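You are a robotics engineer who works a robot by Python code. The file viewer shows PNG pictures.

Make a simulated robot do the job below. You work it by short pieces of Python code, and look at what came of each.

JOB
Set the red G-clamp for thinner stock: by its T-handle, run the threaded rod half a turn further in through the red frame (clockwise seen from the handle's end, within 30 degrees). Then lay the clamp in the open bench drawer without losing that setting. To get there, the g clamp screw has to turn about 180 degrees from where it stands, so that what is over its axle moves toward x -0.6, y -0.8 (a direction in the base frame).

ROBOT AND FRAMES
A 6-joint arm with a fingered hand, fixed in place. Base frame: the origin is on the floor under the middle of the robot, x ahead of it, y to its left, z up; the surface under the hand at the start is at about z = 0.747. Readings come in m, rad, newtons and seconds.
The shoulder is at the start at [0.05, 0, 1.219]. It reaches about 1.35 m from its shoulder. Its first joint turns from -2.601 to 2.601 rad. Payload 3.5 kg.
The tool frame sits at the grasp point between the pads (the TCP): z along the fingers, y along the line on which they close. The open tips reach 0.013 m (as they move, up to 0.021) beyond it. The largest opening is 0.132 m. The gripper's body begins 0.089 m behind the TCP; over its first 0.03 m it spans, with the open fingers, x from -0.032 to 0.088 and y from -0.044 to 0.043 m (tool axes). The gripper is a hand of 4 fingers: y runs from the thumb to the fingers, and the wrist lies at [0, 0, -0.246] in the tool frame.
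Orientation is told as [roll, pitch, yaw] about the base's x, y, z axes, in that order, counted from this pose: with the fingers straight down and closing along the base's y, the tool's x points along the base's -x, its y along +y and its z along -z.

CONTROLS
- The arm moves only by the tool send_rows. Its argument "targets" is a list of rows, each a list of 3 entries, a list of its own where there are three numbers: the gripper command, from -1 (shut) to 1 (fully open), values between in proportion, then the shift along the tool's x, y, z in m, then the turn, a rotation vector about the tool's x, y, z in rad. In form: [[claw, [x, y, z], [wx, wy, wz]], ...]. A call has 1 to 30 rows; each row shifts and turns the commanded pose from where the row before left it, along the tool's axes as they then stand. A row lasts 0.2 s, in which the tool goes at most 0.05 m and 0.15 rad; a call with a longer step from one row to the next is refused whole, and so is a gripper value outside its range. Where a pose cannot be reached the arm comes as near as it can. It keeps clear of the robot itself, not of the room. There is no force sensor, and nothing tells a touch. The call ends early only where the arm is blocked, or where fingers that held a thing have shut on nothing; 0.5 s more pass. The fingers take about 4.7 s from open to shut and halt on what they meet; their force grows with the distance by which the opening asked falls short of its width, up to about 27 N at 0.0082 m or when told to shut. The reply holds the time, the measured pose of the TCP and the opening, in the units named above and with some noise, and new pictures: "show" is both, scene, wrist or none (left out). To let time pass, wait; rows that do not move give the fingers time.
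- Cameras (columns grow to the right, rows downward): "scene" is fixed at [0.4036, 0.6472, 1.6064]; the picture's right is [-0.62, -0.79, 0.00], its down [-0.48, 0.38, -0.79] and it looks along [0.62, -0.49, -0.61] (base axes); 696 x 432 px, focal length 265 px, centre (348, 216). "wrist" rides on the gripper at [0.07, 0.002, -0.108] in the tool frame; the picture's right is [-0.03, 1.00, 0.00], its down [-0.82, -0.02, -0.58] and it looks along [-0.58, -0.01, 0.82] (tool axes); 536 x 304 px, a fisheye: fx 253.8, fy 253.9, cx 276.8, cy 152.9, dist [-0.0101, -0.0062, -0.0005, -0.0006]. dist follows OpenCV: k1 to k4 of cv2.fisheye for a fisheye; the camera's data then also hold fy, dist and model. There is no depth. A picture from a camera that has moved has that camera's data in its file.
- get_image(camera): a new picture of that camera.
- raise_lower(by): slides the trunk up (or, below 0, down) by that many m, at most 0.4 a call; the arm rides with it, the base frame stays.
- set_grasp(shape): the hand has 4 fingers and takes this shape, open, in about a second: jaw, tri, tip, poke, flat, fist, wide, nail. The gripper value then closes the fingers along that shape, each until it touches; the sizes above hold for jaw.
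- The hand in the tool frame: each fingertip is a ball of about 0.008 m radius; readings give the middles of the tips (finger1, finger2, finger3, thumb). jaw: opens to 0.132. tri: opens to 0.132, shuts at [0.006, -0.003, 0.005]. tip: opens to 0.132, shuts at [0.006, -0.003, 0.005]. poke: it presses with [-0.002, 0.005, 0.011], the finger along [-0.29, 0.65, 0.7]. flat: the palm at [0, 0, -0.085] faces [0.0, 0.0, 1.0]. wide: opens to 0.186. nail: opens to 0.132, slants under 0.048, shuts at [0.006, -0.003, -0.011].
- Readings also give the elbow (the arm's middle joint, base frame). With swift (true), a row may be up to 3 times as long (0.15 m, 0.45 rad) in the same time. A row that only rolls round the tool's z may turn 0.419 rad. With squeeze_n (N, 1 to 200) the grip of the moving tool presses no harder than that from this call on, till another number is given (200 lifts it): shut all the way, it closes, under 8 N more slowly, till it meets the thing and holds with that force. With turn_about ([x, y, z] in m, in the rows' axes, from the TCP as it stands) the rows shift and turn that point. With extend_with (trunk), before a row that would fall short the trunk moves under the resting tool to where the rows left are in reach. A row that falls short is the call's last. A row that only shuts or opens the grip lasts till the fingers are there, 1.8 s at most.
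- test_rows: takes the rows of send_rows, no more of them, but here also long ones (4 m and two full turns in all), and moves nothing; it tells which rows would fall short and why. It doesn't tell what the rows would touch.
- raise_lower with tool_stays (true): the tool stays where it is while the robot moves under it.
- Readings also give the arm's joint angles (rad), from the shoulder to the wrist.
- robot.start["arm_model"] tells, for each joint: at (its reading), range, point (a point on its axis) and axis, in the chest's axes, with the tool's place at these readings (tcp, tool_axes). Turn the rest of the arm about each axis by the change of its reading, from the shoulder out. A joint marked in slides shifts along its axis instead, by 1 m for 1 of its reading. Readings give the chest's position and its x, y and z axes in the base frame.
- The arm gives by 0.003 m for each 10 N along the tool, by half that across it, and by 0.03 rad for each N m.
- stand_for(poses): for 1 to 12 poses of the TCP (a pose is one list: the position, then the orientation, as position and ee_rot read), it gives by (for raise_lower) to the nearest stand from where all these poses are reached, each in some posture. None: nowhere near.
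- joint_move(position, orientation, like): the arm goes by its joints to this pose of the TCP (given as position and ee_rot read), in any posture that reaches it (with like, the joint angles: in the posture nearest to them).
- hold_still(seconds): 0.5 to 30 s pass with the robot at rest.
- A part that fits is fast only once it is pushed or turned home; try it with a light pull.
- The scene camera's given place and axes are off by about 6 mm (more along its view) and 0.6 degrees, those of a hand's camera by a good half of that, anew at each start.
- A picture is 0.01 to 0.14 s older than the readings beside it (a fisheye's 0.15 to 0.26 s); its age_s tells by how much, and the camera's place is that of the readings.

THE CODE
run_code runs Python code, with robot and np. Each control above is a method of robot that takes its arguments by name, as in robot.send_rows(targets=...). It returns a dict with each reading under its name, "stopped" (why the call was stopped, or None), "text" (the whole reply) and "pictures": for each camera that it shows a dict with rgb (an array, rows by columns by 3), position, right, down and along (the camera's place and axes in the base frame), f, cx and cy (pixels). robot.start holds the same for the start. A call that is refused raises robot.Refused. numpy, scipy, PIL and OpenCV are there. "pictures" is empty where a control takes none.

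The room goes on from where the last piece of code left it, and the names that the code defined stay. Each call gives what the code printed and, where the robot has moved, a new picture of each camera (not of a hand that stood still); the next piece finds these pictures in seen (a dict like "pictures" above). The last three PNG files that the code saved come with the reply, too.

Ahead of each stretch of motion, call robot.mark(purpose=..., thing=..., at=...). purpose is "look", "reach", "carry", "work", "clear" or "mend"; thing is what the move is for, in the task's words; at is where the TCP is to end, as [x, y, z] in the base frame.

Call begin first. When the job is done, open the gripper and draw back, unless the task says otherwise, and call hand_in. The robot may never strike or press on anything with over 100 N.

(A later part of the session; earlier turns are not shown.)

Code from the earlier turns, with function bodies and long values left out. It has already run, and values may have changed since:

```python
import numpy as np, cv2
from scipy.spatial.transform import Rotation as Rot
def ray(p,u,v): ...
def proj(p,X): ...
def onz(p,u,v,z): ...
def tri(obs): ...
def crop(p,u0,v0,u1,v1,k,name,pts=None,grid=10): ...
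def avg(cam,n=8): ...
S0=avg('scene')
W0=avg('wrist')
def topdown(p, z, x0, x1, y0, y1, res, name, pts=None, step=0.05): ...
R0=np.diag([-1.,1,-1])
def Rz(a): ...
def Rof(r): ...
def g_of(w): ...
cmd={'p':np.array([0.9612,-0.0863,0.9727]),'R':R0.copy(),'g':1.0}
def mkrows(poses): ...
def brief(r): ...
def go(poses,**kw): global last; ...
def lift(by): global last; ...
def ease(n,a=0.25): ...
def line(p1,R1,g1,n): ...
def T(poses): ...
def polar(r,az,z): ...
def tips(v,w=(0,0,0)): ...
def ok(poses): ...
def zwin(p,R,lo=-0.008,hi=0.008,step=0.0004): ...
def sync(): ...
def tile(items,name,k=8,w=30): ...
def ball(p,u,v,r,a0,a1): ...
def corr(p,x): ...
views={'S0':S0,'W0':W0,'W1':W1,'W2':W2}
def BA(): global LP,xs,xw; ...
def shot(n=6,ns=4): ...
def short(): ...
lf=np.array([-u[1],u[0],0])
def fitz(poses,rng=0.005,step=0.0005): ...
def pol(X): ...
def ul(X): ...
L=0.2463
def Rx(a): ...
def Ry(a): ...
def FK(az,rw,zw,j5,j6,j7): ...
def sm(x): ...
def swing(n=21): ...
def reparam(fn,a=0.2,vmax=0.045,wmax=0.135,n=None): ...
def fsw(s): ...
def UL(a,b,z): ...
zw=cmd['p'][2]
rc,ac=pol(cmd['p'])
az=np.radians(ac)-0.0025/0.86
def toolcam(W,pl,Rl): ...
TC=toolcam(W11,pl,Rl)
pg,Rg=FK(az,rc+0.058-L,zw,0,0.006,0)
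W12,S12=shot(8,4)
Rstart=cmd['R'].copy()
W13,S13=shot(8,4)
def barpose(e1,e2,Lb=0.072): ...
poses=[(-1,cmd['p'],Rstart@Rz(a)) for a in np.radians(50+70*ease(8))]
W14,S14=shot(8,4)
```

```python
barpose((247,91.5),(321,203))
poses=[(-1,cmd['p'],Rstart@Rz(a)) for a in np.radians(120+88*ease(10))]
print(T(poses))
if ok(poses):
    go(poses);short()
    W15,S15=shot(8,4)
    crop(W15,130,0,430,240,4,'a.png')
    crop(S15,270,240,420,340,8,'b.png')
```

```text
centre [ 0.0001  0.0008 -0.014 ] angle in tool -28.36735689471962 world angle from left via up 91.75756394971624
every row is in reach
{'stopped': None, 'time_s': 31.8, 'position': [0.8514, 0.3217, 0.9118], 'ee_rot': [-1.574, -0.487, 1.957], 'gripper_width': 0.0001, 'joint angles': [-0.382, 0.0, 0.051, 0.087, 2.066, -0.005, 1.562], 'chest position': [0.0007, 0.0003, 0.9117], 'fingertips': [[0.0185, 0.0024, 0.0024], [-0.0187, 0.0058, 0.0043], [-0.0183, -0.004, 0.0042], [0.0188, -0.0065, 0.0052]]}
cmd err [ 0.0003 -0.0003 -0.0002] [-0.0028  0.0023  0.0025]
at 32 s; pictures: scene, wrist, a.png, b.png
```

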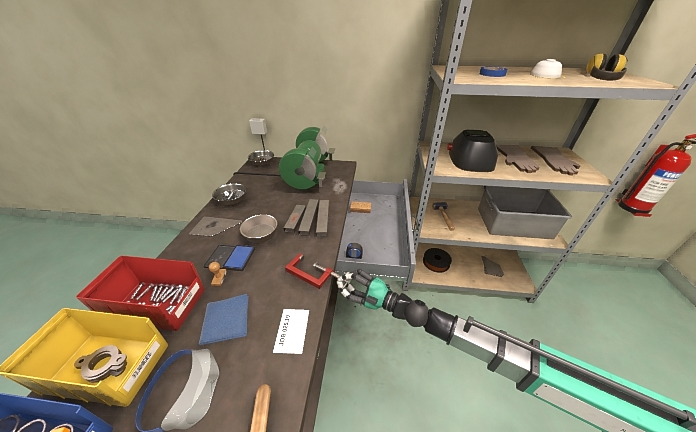

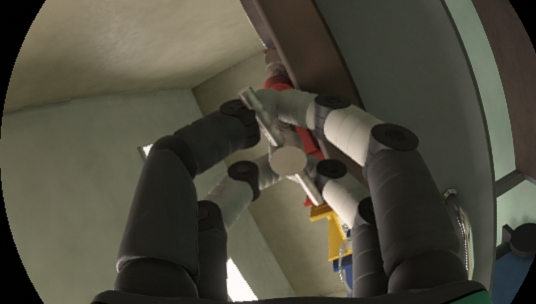

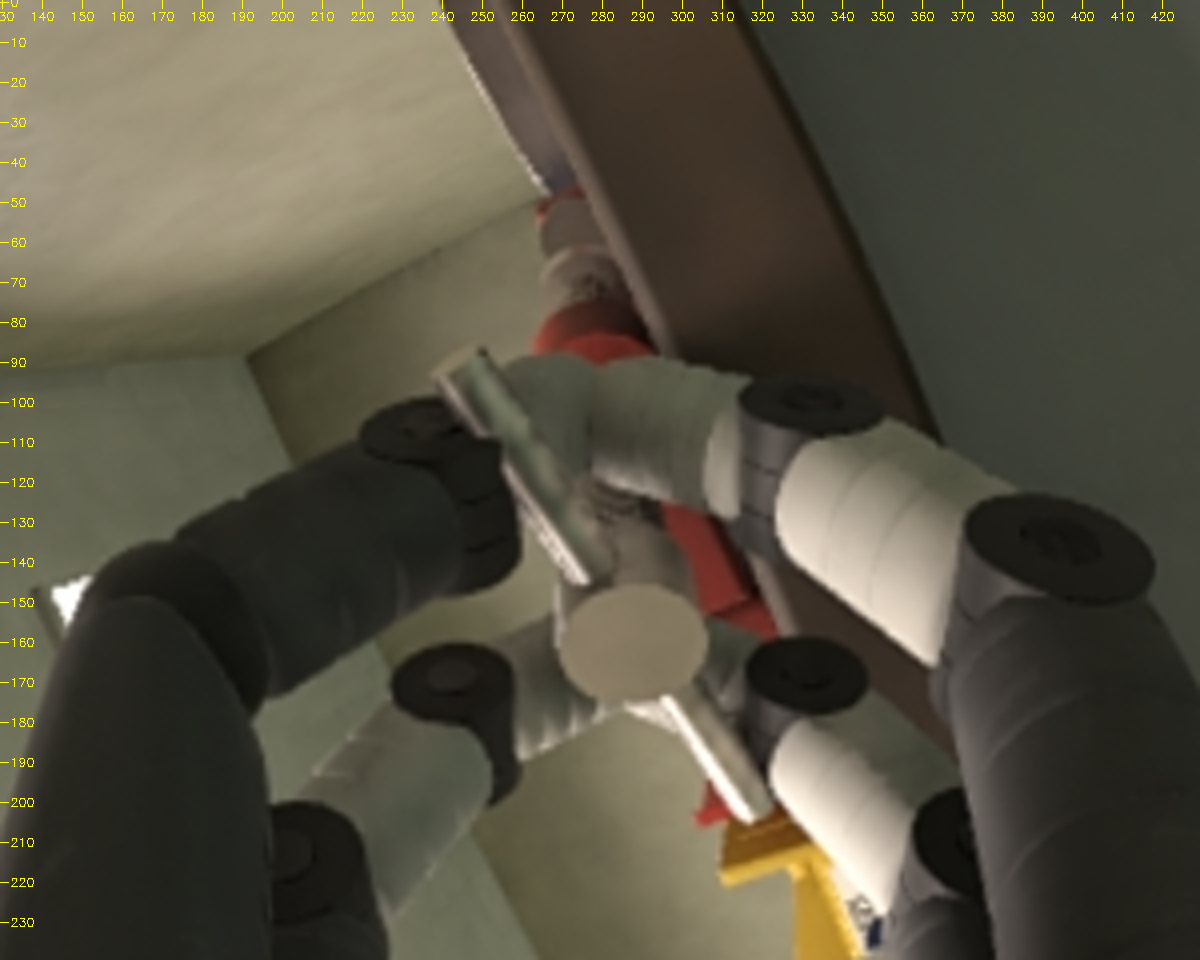

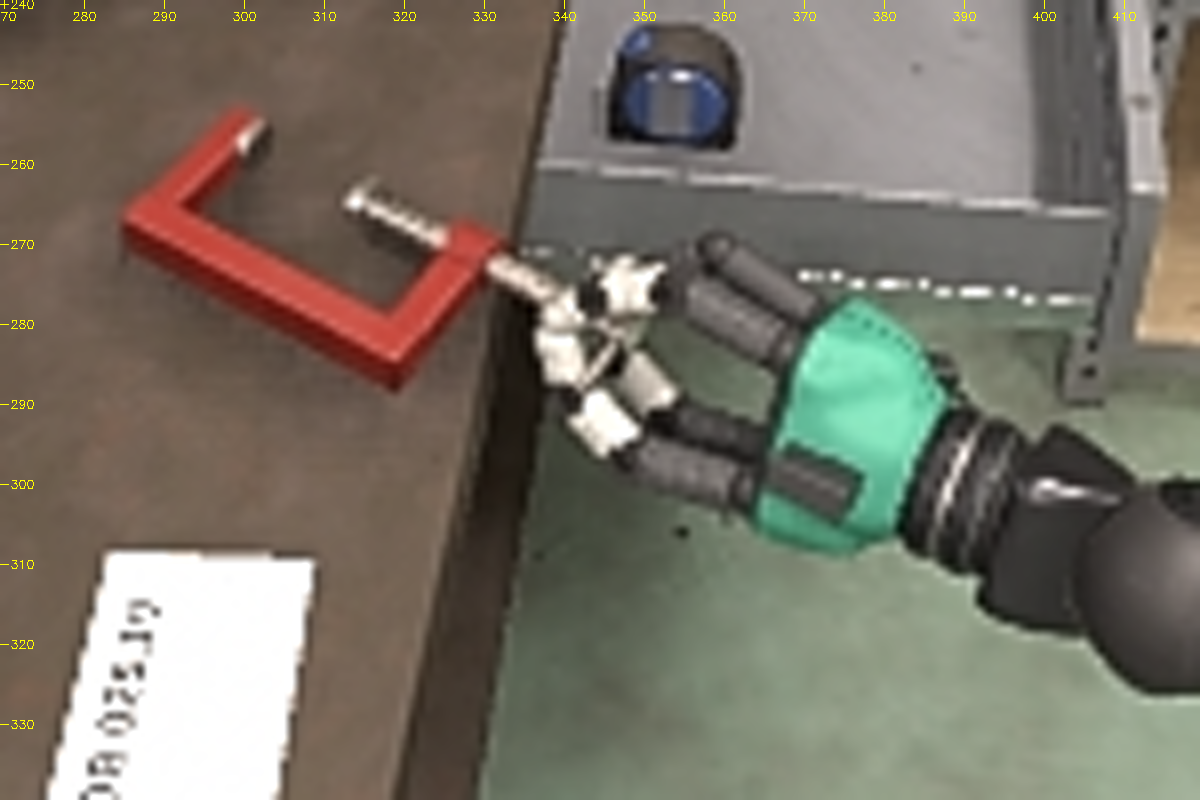

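```python
barpose((243.5,89.5),(318.5,202.5))
pb,_=FK(az,0.805-L,zw,0,0.006,0)
robot.mark(purpose='clear',thing='T-handle of the G-clamp',at=[float(x) for x in pb])
g2=g_of(0.052)
go([(g2,cmd['p'],cmd['R'])],squeeze_n=200);short()
W16,S16=shot(4,4);crop(W16,130,0,430,240,4,'a.png')
if last['gripper_width']>0.045:
    poses=line(pb,Rstart@Rz(np.pi),g2,6);print(T(poses))
    go(poses);short()
    W17,S17=shot(8,8)
    crop(W17,130,0,430,240,4,'b.png')
    crop(S17,270,240,420,340,8,'c.png')
```

```text
centre [ 0.0012 -0.0006 -0.0145] angle in tool -28.138601647123544 world angle from left via up 179.76456545995796
{'stopped': None, 'time_s': 33.2, 'position': [0.8515, 0.3214, 0.9115], 'ee_rot': [-1.575, -0.488, 1.957], 'gripper_width': 0.0521, 'joint angles': [-0.38, 0.0, 0.051, 0.087, 2.068, -0.005, 1.562], 'chest position': [0.0009, 0.0004, 0.9116], 'fingertips': [[0.0178, 0.0323, 0.005], [-0.0176, 0.0329, 0.005], [-0.0181, -0.0337, 0.0051], [0.0175, -0.0334, 0.004]]}
cmd err [ 0.0004 -0.0006 -0.0005] [-0.0015  0.0019  0.0021]
every row is in reach
{'stopped': None, 'time_s': 35.0, 'position': [0.7953, 0.2977, 0.9127], 'ee_rot': [-1.572, 0.0, 1.954], 'gripper_width': 0.0524, 'joint angles': [-0.38, 0.0, 0.021, 0.056, 1.834, -0.003, 1.307], 'chest position': [0.0009, 0.0004, 0.9125], 'fingertips': [[0.0184, 0.0343, 0.0045], [-0.0177, 0.0345, 0.0056], [-0.0181, -0.0337, 0.0051], [0.0175, -0.0334, 0.004]]}
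cmd err [-0.0016 -0.0025  0.0007] [-0.0018  0.0044  0.001 ]
at 35 s; pictures: scene, wrist, a.png, b.png, c.png
```

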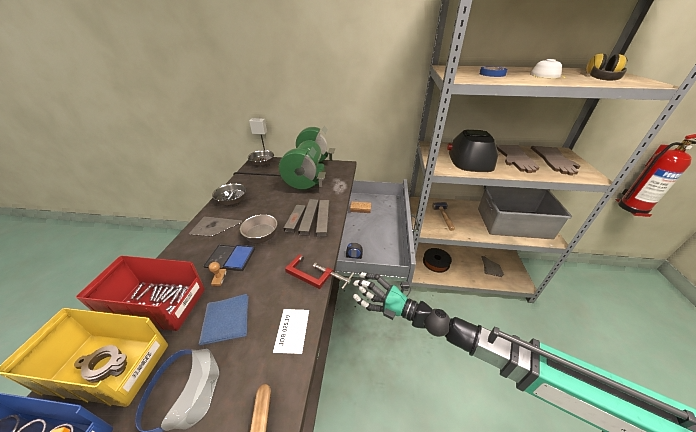

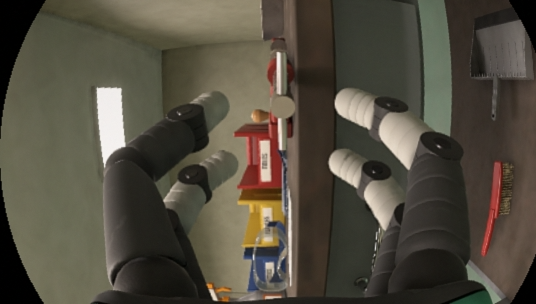

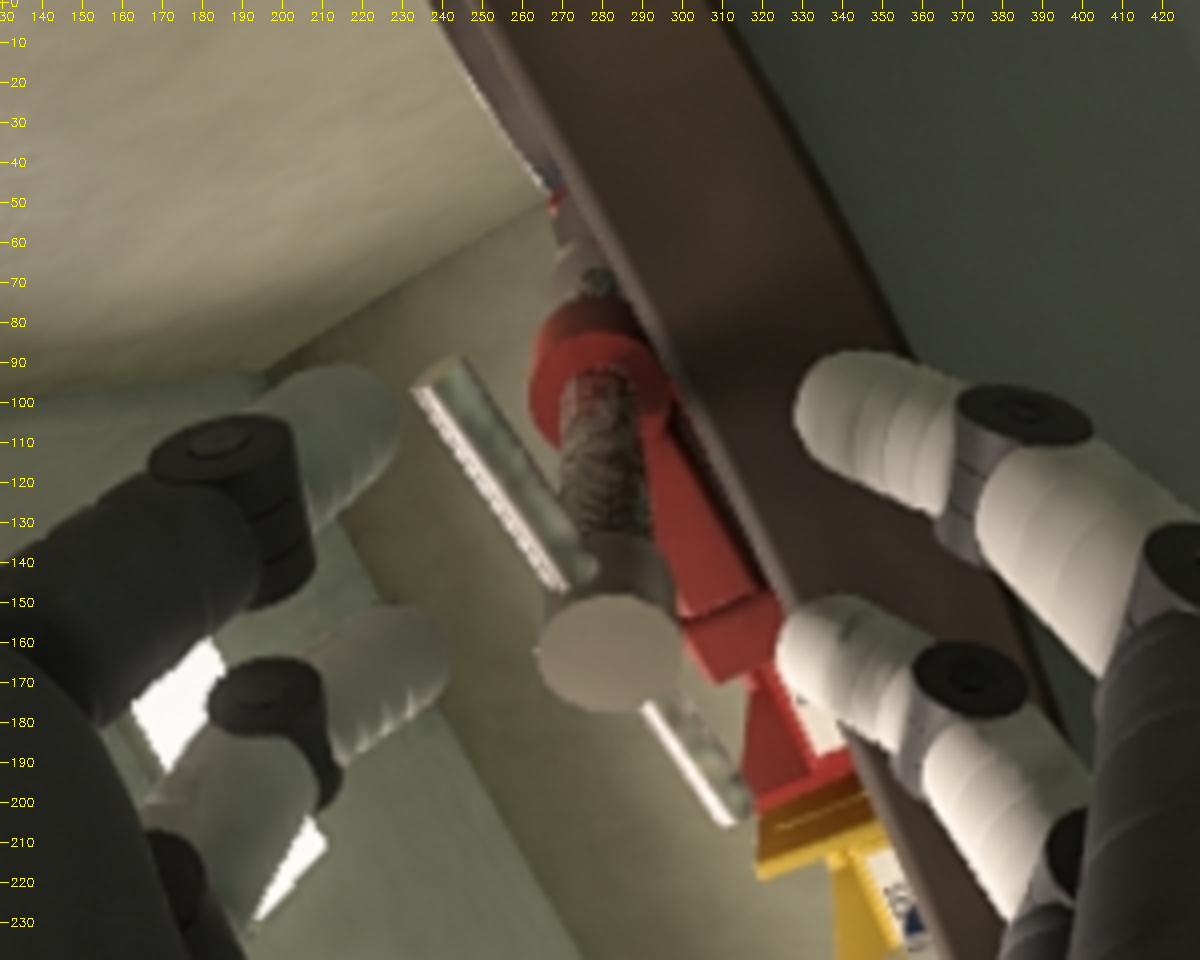

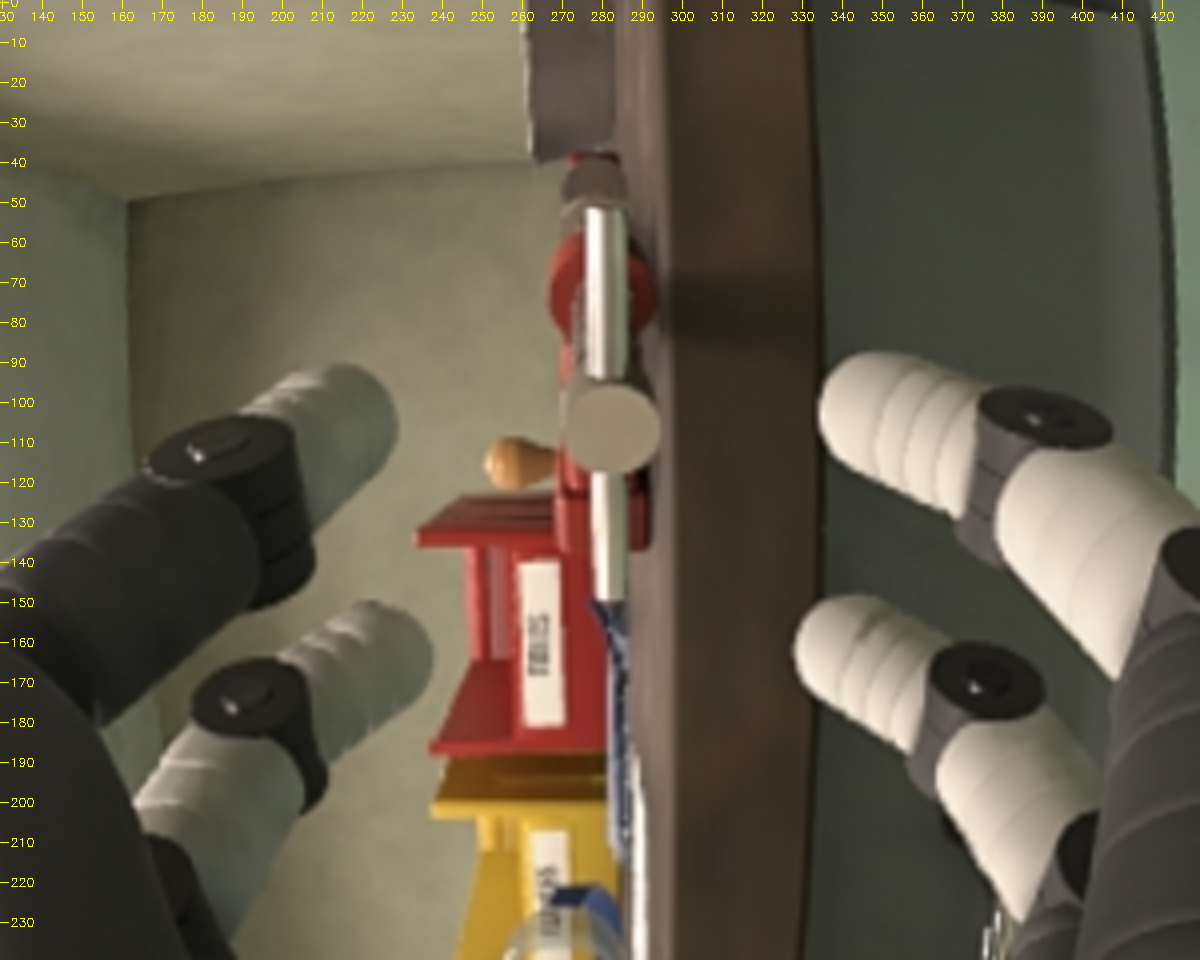

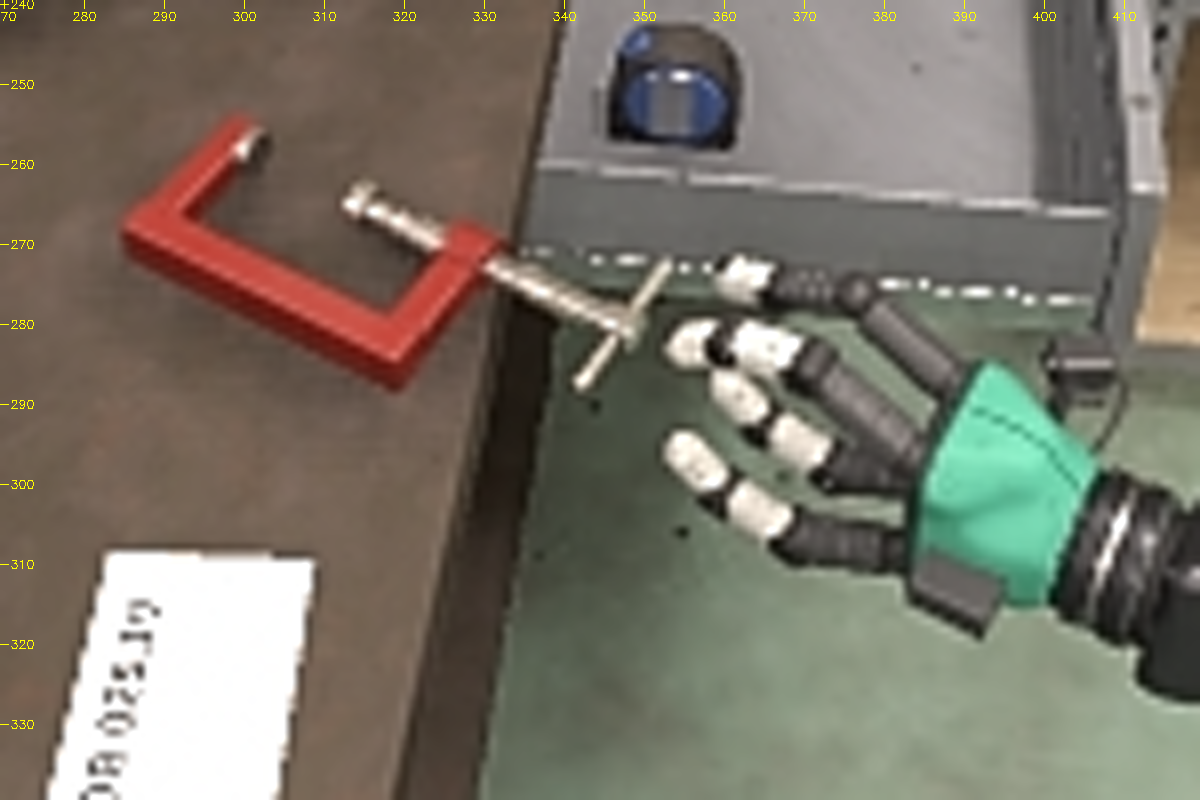

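```python
barpose((281,51),(281.5,149))
S9c=corr(views['S9'],xs)
d1=onz(S17,319.0,285.0,0.921)-onz(S9c,314.8,283.8,0.921); d2=onz(S17,284.6,267.7,0.921)-onz(S9c,280.7,266.8,0.921)
print(d1,d2)
gp=np.array([0.9367,0.4235,0])+(d1*0.6+d2*0.4); print(gp)
robot.mark(purpose='reach',thing='red G-clamp',at=[float(gp[0]),float(gp[1]),0.915])
lift(0.950+L-0.9105)
W18,S18=shot(4,4)
sync()
```

```text
centre [-0.0013 -0.0019  0.0465] angle in tool 0.45939411795746576 world angle from left via up 180.45939391751565
[-0.0121 -0.0079  0.    ] [-0.0117 -0.0084 -0.    ]
[0.9248 0.4154 0.    ]
{'stopped': None, 'time_s': 38.6, 'position': [0.7963, 0.2994, 1.1979], 'ee_rot': [-1.571, -0.001, 1.951], 'gripper_width': 0.0524, 'joint angles': [-0.38, 0.0, 0.021, 0.056, 2.663, 0.0, 0.478], 'chest position': [-0.0002, 0.0006, 1.1988], 'fingertips': [[0.0184, 0.0343, 0.0045], [-0.0177, 0.0345, 0.0056], [-0.0181, -0.0337, 0.0051], [0.0175, -0.0334, 0.004]]}
cmd err [-0.0006 -0.0008  0.0001]
sync [0.796  0.2987 1.1987] [-1.5717 -0.0001  1.9539]
at 39 s; pictures: scene, wrist
```

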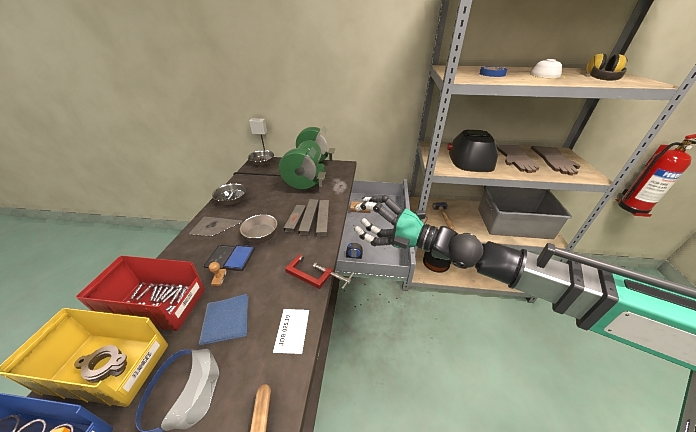

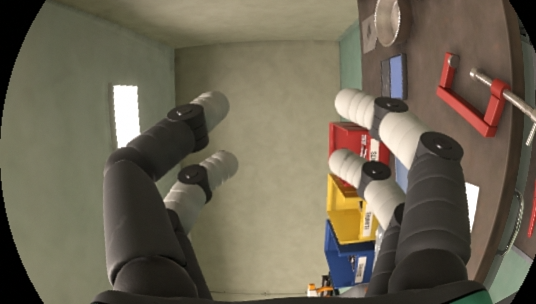

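```python
J=last['joint angles'];print(J)
Wc=cmd['p']-L*cmd['R'][:,2]; rw0,aw0=pol(Wc);aw0=np.radians(aw0);zw=Wc[2]
r1,a1=pol(gp);a1=np.radians(a1); yaw1=np.radians(22+180); j71=(a1-yaw1-np.pi/2)%(2*np.pi)
j50=J[4];j70=np.pi-j50;g3=g_of(0.040)
def fdn(s):
    th=(1-s)*np.pi/2; b=sm(s/0.65); rt=rw0+L+(r1-rw0-L)*sm(s/0.9)
    return (g2+(g3-g2)*s,)+FK(aw0+(a1-aw0)*sm(s),rt-L*np.sin(th),zw,j50*(1-b),th-np.pi/2,j70+(j71-j70)*b)
sw=reparam(fdn,a=0.25);print(len(sw),j71)
for g,p,R in sw[::3]: print(ul(p))
sw=fitz(sw)
if sw:
    go(sw);short()
    W19,S19=shot(8,4);crop(W19,0,0,536,304,3,'a.png',grid=20)
```

```text
[-0.38, 0.0, 0.021, 0.056, 2.663, 0.0, 0.478]
27 1.6301614390650414
[ 0.8036 -0.0022  1.2006]
[0.8077 0.0164 1.2255]
[0.8234 0.0667 1.2351]
[0.8443 0.1181 1.1916]
[0.8665 0.1297 1.1178]
[0.8922 0.0962 1.0464]
[0.9284 0.0402 0.996 ]
[0.9652 0.0534 0.9594]
[0.9667 0.0573 0.9524]
dz window -0.005 -0.0 9
{'stopped': None, 'time_s': 44.2, 'position': [0.925, 0.4156, 0.9516], 'ee_rot': [-0.002, 0.033, -2.76], 'gripper_width': 0.0417, 'joint angles': [-0.443, 0.0, 0.225, 0.257, 0.0, -1.538, 1.634], 'chest position': [-0.0002, 0.0006, 1.1984], 'fingertips': [[0.0183, 0.0295, 0.0051], [-0.0188, 0.0278, 0.0042], [-0.0178, -0.0284, 0.005], [0.0172, -0.0281, 0.0048]]}
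cmd err [0.0002 0.0002 0.0014] [ 0.0142 -0.0299 -0.0023]
at 44 s; pictures: scene, wrist, a.png
```

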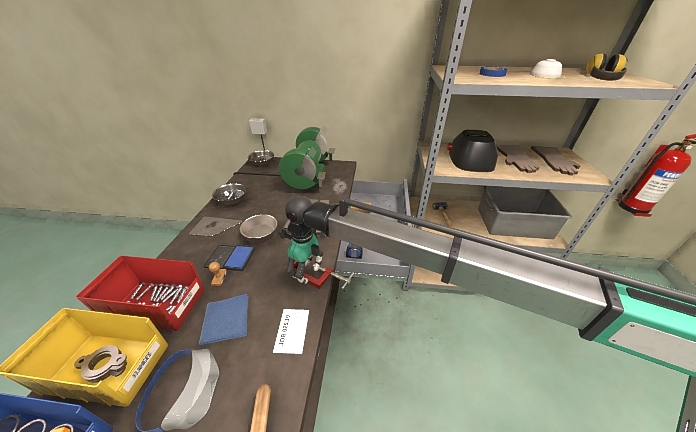

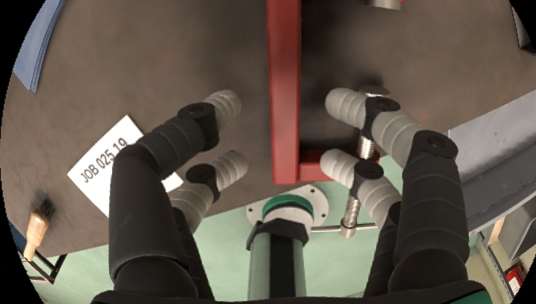

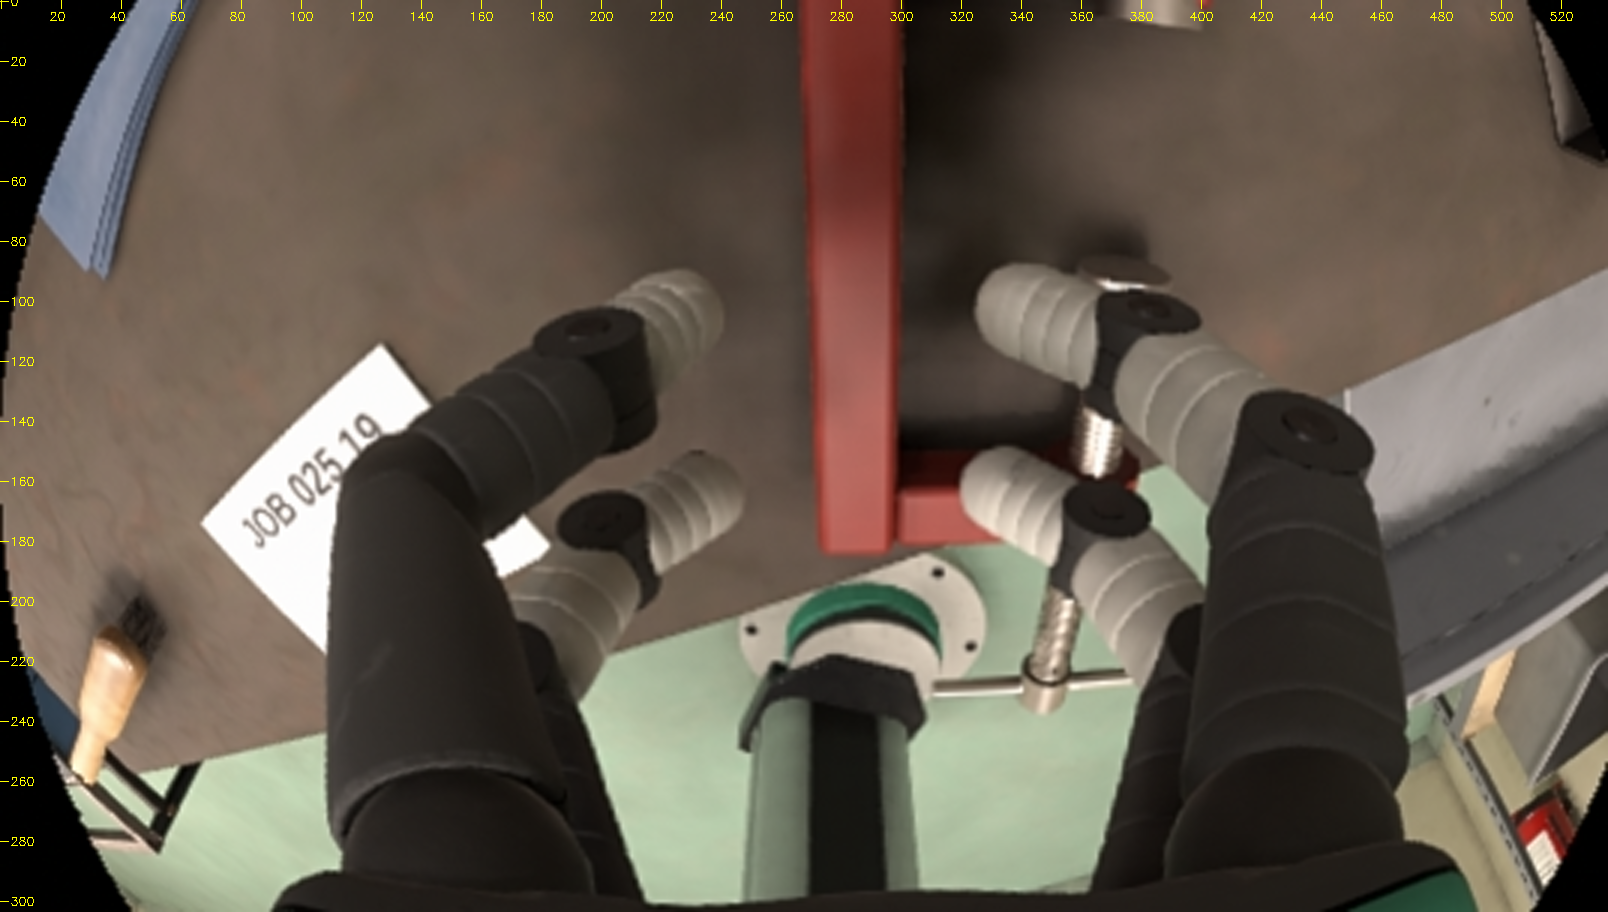

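```python
print(last['text'])
sync()
Wn=robot.get_image(camera='wrist')['pictures']['wrist']
def toolpose(Wraw):
    A0=np.stack([W0['right'],W0['down'],W0['along']],1); At=R0.T@A0; pt=R0.T@(W0['position']-np.array([0.9618,-0.0859,0.9725]))
    A=np.stack([Wraw['right'],Wraw['down'],Wraw['along']],1); R=A@At.T
    return Wraw['position']-R@pt,Rot.from_matrix(R@R0).as_euler('xyz')
print(toolpose(Wn))
P_=[onz(W19,*uv,0.922) for uv in((272.5,184),(297,184),(266.5,3),(301,3))]
for X in P_: print(X,cmd['R'].T@(X-np.array(last['position'])))
```

```text
time_s: 44.2
position: [0.925, 0.4156, 0.9516]
ee_rot: [-0.002, 0.033, -2.76]
gripper_width: 0.0417
shape: jaw
fingertips: [[0.0183, 0.0295, 0.0051], [-0.0188, 0.0278, 0.0042], [-0.0178, -0.0284, 0.005], [0.0172, -0.0281, 0.0048]]
joint angles: [-0.443, 0.0, 0.225, 0.257, 0.0, -1.538, 1.634]
elbow: [0.8294, 0.3709, 1.1978]
joints allow a turn about the tool's z of: [1.222, -4.538]
trunk travel left (down, up): [-0.863, 0.107]
chest position: [-0.0002, 0.0006, 1.1984]
chest axes: [[1.0, 0.0, 0.0], [0.0, 1.0, 0.0], [0.0, 0.0, 1.0]]
sync [0.9249 0.4154 0.9521] [-0.0025  0.0286 -2.757 ]
(array([0.9268, 0.4173, 0.9505]), array([-0.0015,  0.0347, -2.7605]))
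[0.8744 0.4044 0.922 ] [-0.0519 -0.0086  0.0281]
[0.8805 0.388  0.922 ] [-0.0525  0.0089  0.0281]
[0.985  0.4483 0.922 ] [ 0.067  -0.0078  0.0316]
[0.9914 0.4317 0.922 ] [0.0667 0.01   0.0315]
at 44 s; pictures: scene, wrist
```

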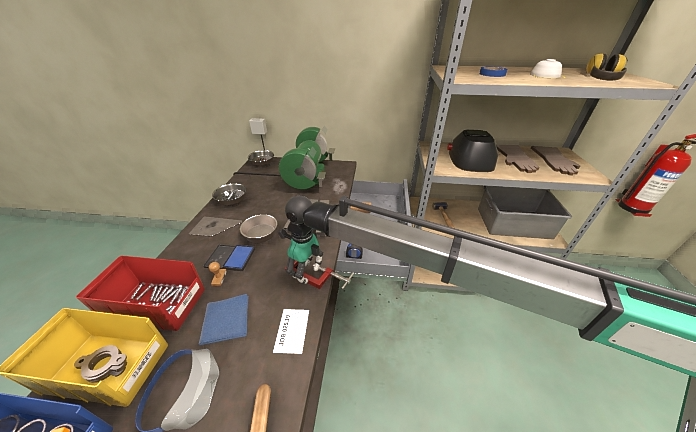

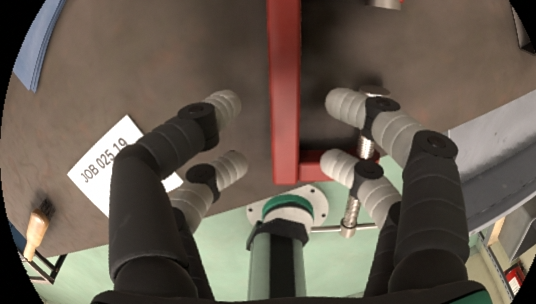

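```python
lift(0.9155-last['position'][2])
W20,S20=shot(4,2);crop(W20,0,0,536,304,3,'a.png',grid=20)
if not short() and 0.9125<last['position'][2]<0.918:
    go([(-1,cmd['p'],cmd['R'])]);short()
    zgrasp=last['position'][2];chest_grasp=last['chest position'][2]
    W21,S21=shot(6,2);crop(W21,0,0,536,304,3,'b.png',grid=20)
    if 0.011<last['gripper_width']<0.018:
        robot.mark(purpose='carry',thing='red G-clamp',at=[1.085,-0.04,0.762])
        lift(0.04)
        W22,S22=shot(6,2);crop(W22,0,0,536,304,3,'c.png',grid=20)
```

```text
{'stopped': None, 'time_s': 45.3, 'position': [0.9252, 0.4153, 0.9148], 'ee_rot': [-0.004, 0.033, -2.76], 'gripper_width': 0.0418, 'joint angles': [-0.443, 0.0, 0.225, 0.257, 0.002, -1.538, 1.634], 'chest position': [-0.0008, 0.0007, 1.1611], 'fingertips': [[0.0183, 0.0295, 0.0051], [-0.0188, 0.0278, 0.0042], [-0.0178, -0.0284, 0.005], [0.0172, -0.0281, 0.0048]]}
cmd err [ 0.0003 -0.0001 -0.0012]
{'stopped': None, 'time_s': 47.4, 'position': [0.9254, 0.4156, 0.9147], 'ee_rot': [-0.004, 0.033, -2.762], 'gripper_width': 0.0135, 'joint angles': [-0.443, 0.0, 0.225, 0.257, 0.002, -1.536, 1.634], 'chest position': [-0.0006, 0.0009, 1.1611], 'fingertips': [[0.0181, 0.0164, 0.0046], [-0.0187, 0.0157, 0.004], [-0.0181, -0.0106, 0.0036], [0.0175, -0.0106, 0.0044]]}
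cmd err [ 0.0005  0.0002 -0.0013] [ 0.003  -0.0035 -0.0049]
{'stopped': None, 'time_s': 48.4, 'position': [0.925, 0.4163, 0.9563], 'ee_rot': [-0.005, 0.027, -2.753], 'gripper_width': 0.0135, 'joint angles': [-0.443, 0.0, 0.225, 0.257, 0.003, -1.545, 1.625], 'chest position': [0.0, -0.0004, 1.2034], 'fingertips': [[0.0181, 0.0164, 0.0046], [-0.0187, 0.0157, 0.004], [-0.0181, -0.0106, 0.0036], [0.0175, -0.0106, 0.0044]]}
cmd err [0.0001 0.0009 0.0003]
at 48 s; pictures: scene, wrist, a.png, b.png, c.png
```

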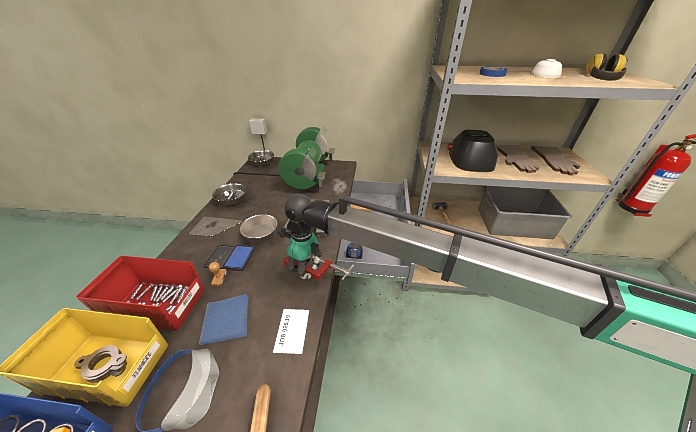

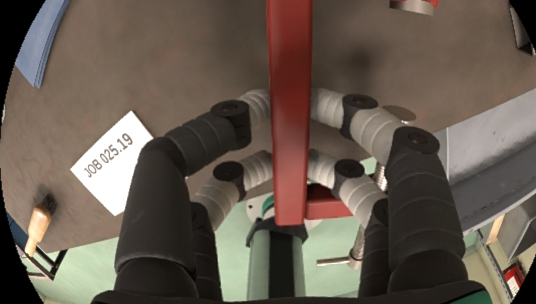

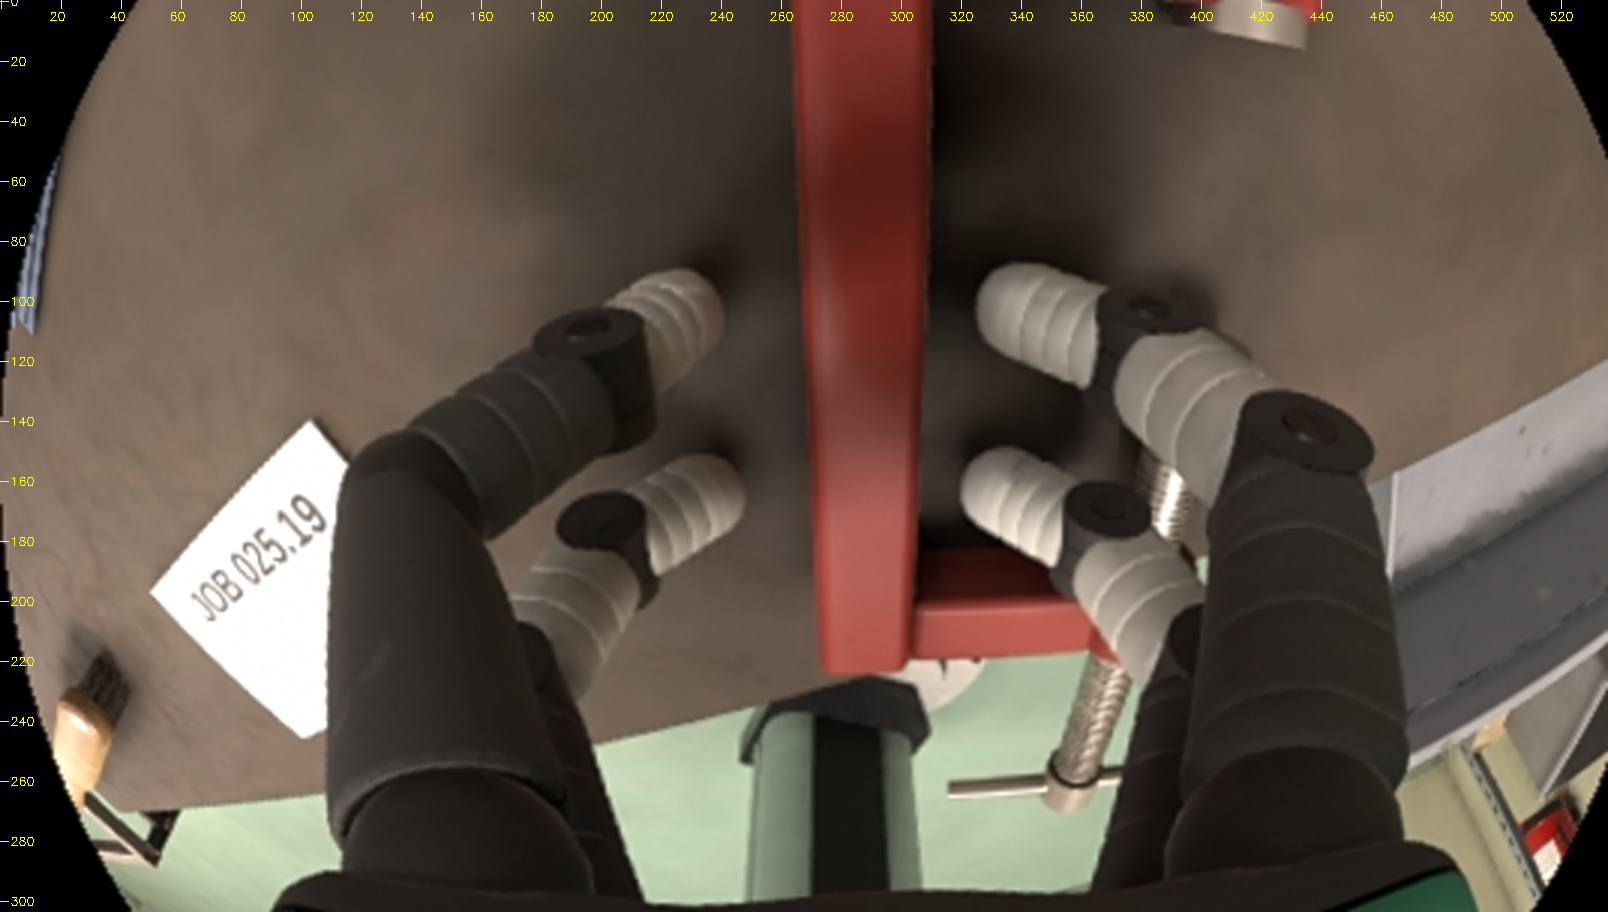

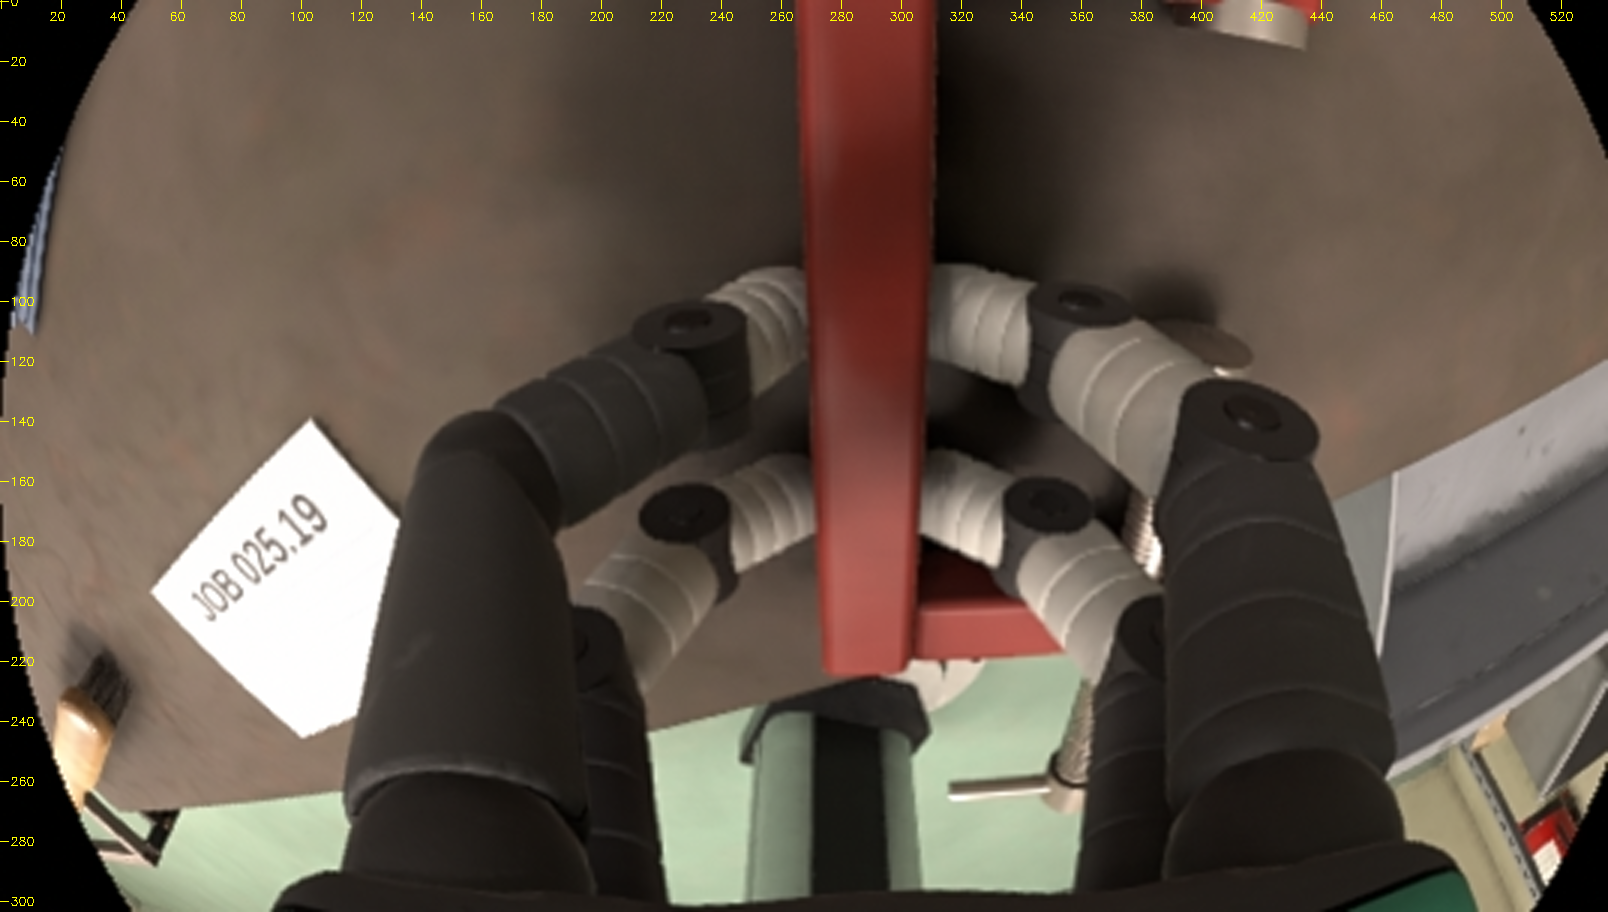

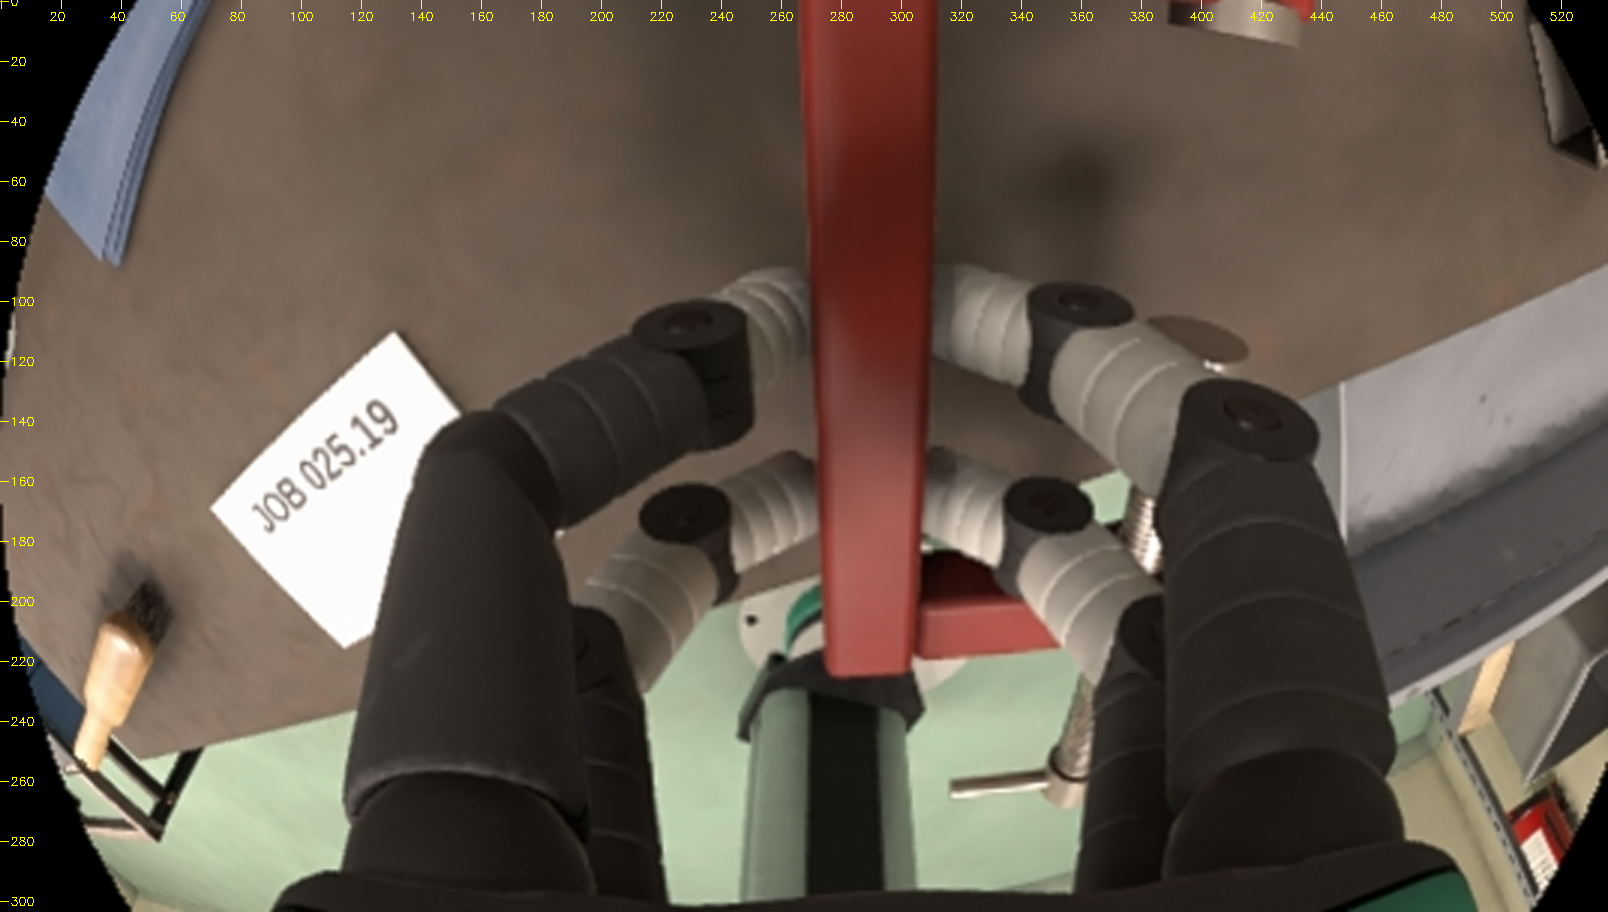

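```python
sync()
p0=cmd['p'].copy();Ra=cmd['R'].copy();pc=np.array([0.95,0.13,p0[2]]);p1=np.array([1.082,-0.037,p0[2]])
def fc(s): return (-1,(1-s)**2*p0+2*s*(1-s)*pc+s*s*p1,Rz(np.radians(-67)*s)@Ra)
poses=fitz(reparam(fc,a=0.3,vmax=0.038));print(len(poses))
go(poses);short()
W23,S23=shot(8,4)
pl=np.array(last['position']);Rl=Rof(last)
foot=[pl+Rl@np.array(v) for v in([0.088,-0.009,0],[0.088,0.075,0],[-0.053,-0.009,0],[-0.12,0.025,0],[-0.12,0.098,0],[0,-0.06,0])]
for f_ in foot: f_[2]=0.746
W0c=corr(W0,xw);S0c=corr(S0,xs)
crop(W0c,0,0,536,304,2,'a.png',grid=20,pts=[proj(W0c,X) for X in foot])
crop(W23,0,0,536,304,3,'b.png',grid=20,pts=[proj(W23,X) for X in foot])
crop(S23,310,150,440,290,7,'c.png',pts=[proj(S23,X) for X in foot])
```

```text
sync [0.9253 0.4159 0.9557] [-0.0021  0.0288 -2.7571]
dz window -0.001 -0.0005 2
19
{'stopped': None, 'time_s': 50.8, 'position': [0.9499, 0.264, 0.9567], 'ee_rot': [-0.001, 0.026, -3.082], 'gripper_width': 0.0135, 'joint angles': [-0.286, 0.0, 0.211, 0.241, -0.005, -1.545, 1.798], 'chest position': [0.0, -0.0005, 1.2034], 'fingertips': [[0.0181, 0.0164, 0.0046], [-0.0187, 0.0157, 0.004], [-0.0181, -0.0106, 0.0036], [0.0175, -0.0106, 0.0044]]}
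cmd err [-0.1321  0.301   0.0015] [-0.      0.0031  0.8445]
["out of reach, approached as far as the arm can: row 8 (row 8: the arm can't take that pose from this posture; short by 0.039 m and 0.087 rad)"]
at 51 s; pictures: scene, wrist, a.png, b.png, c.png
```

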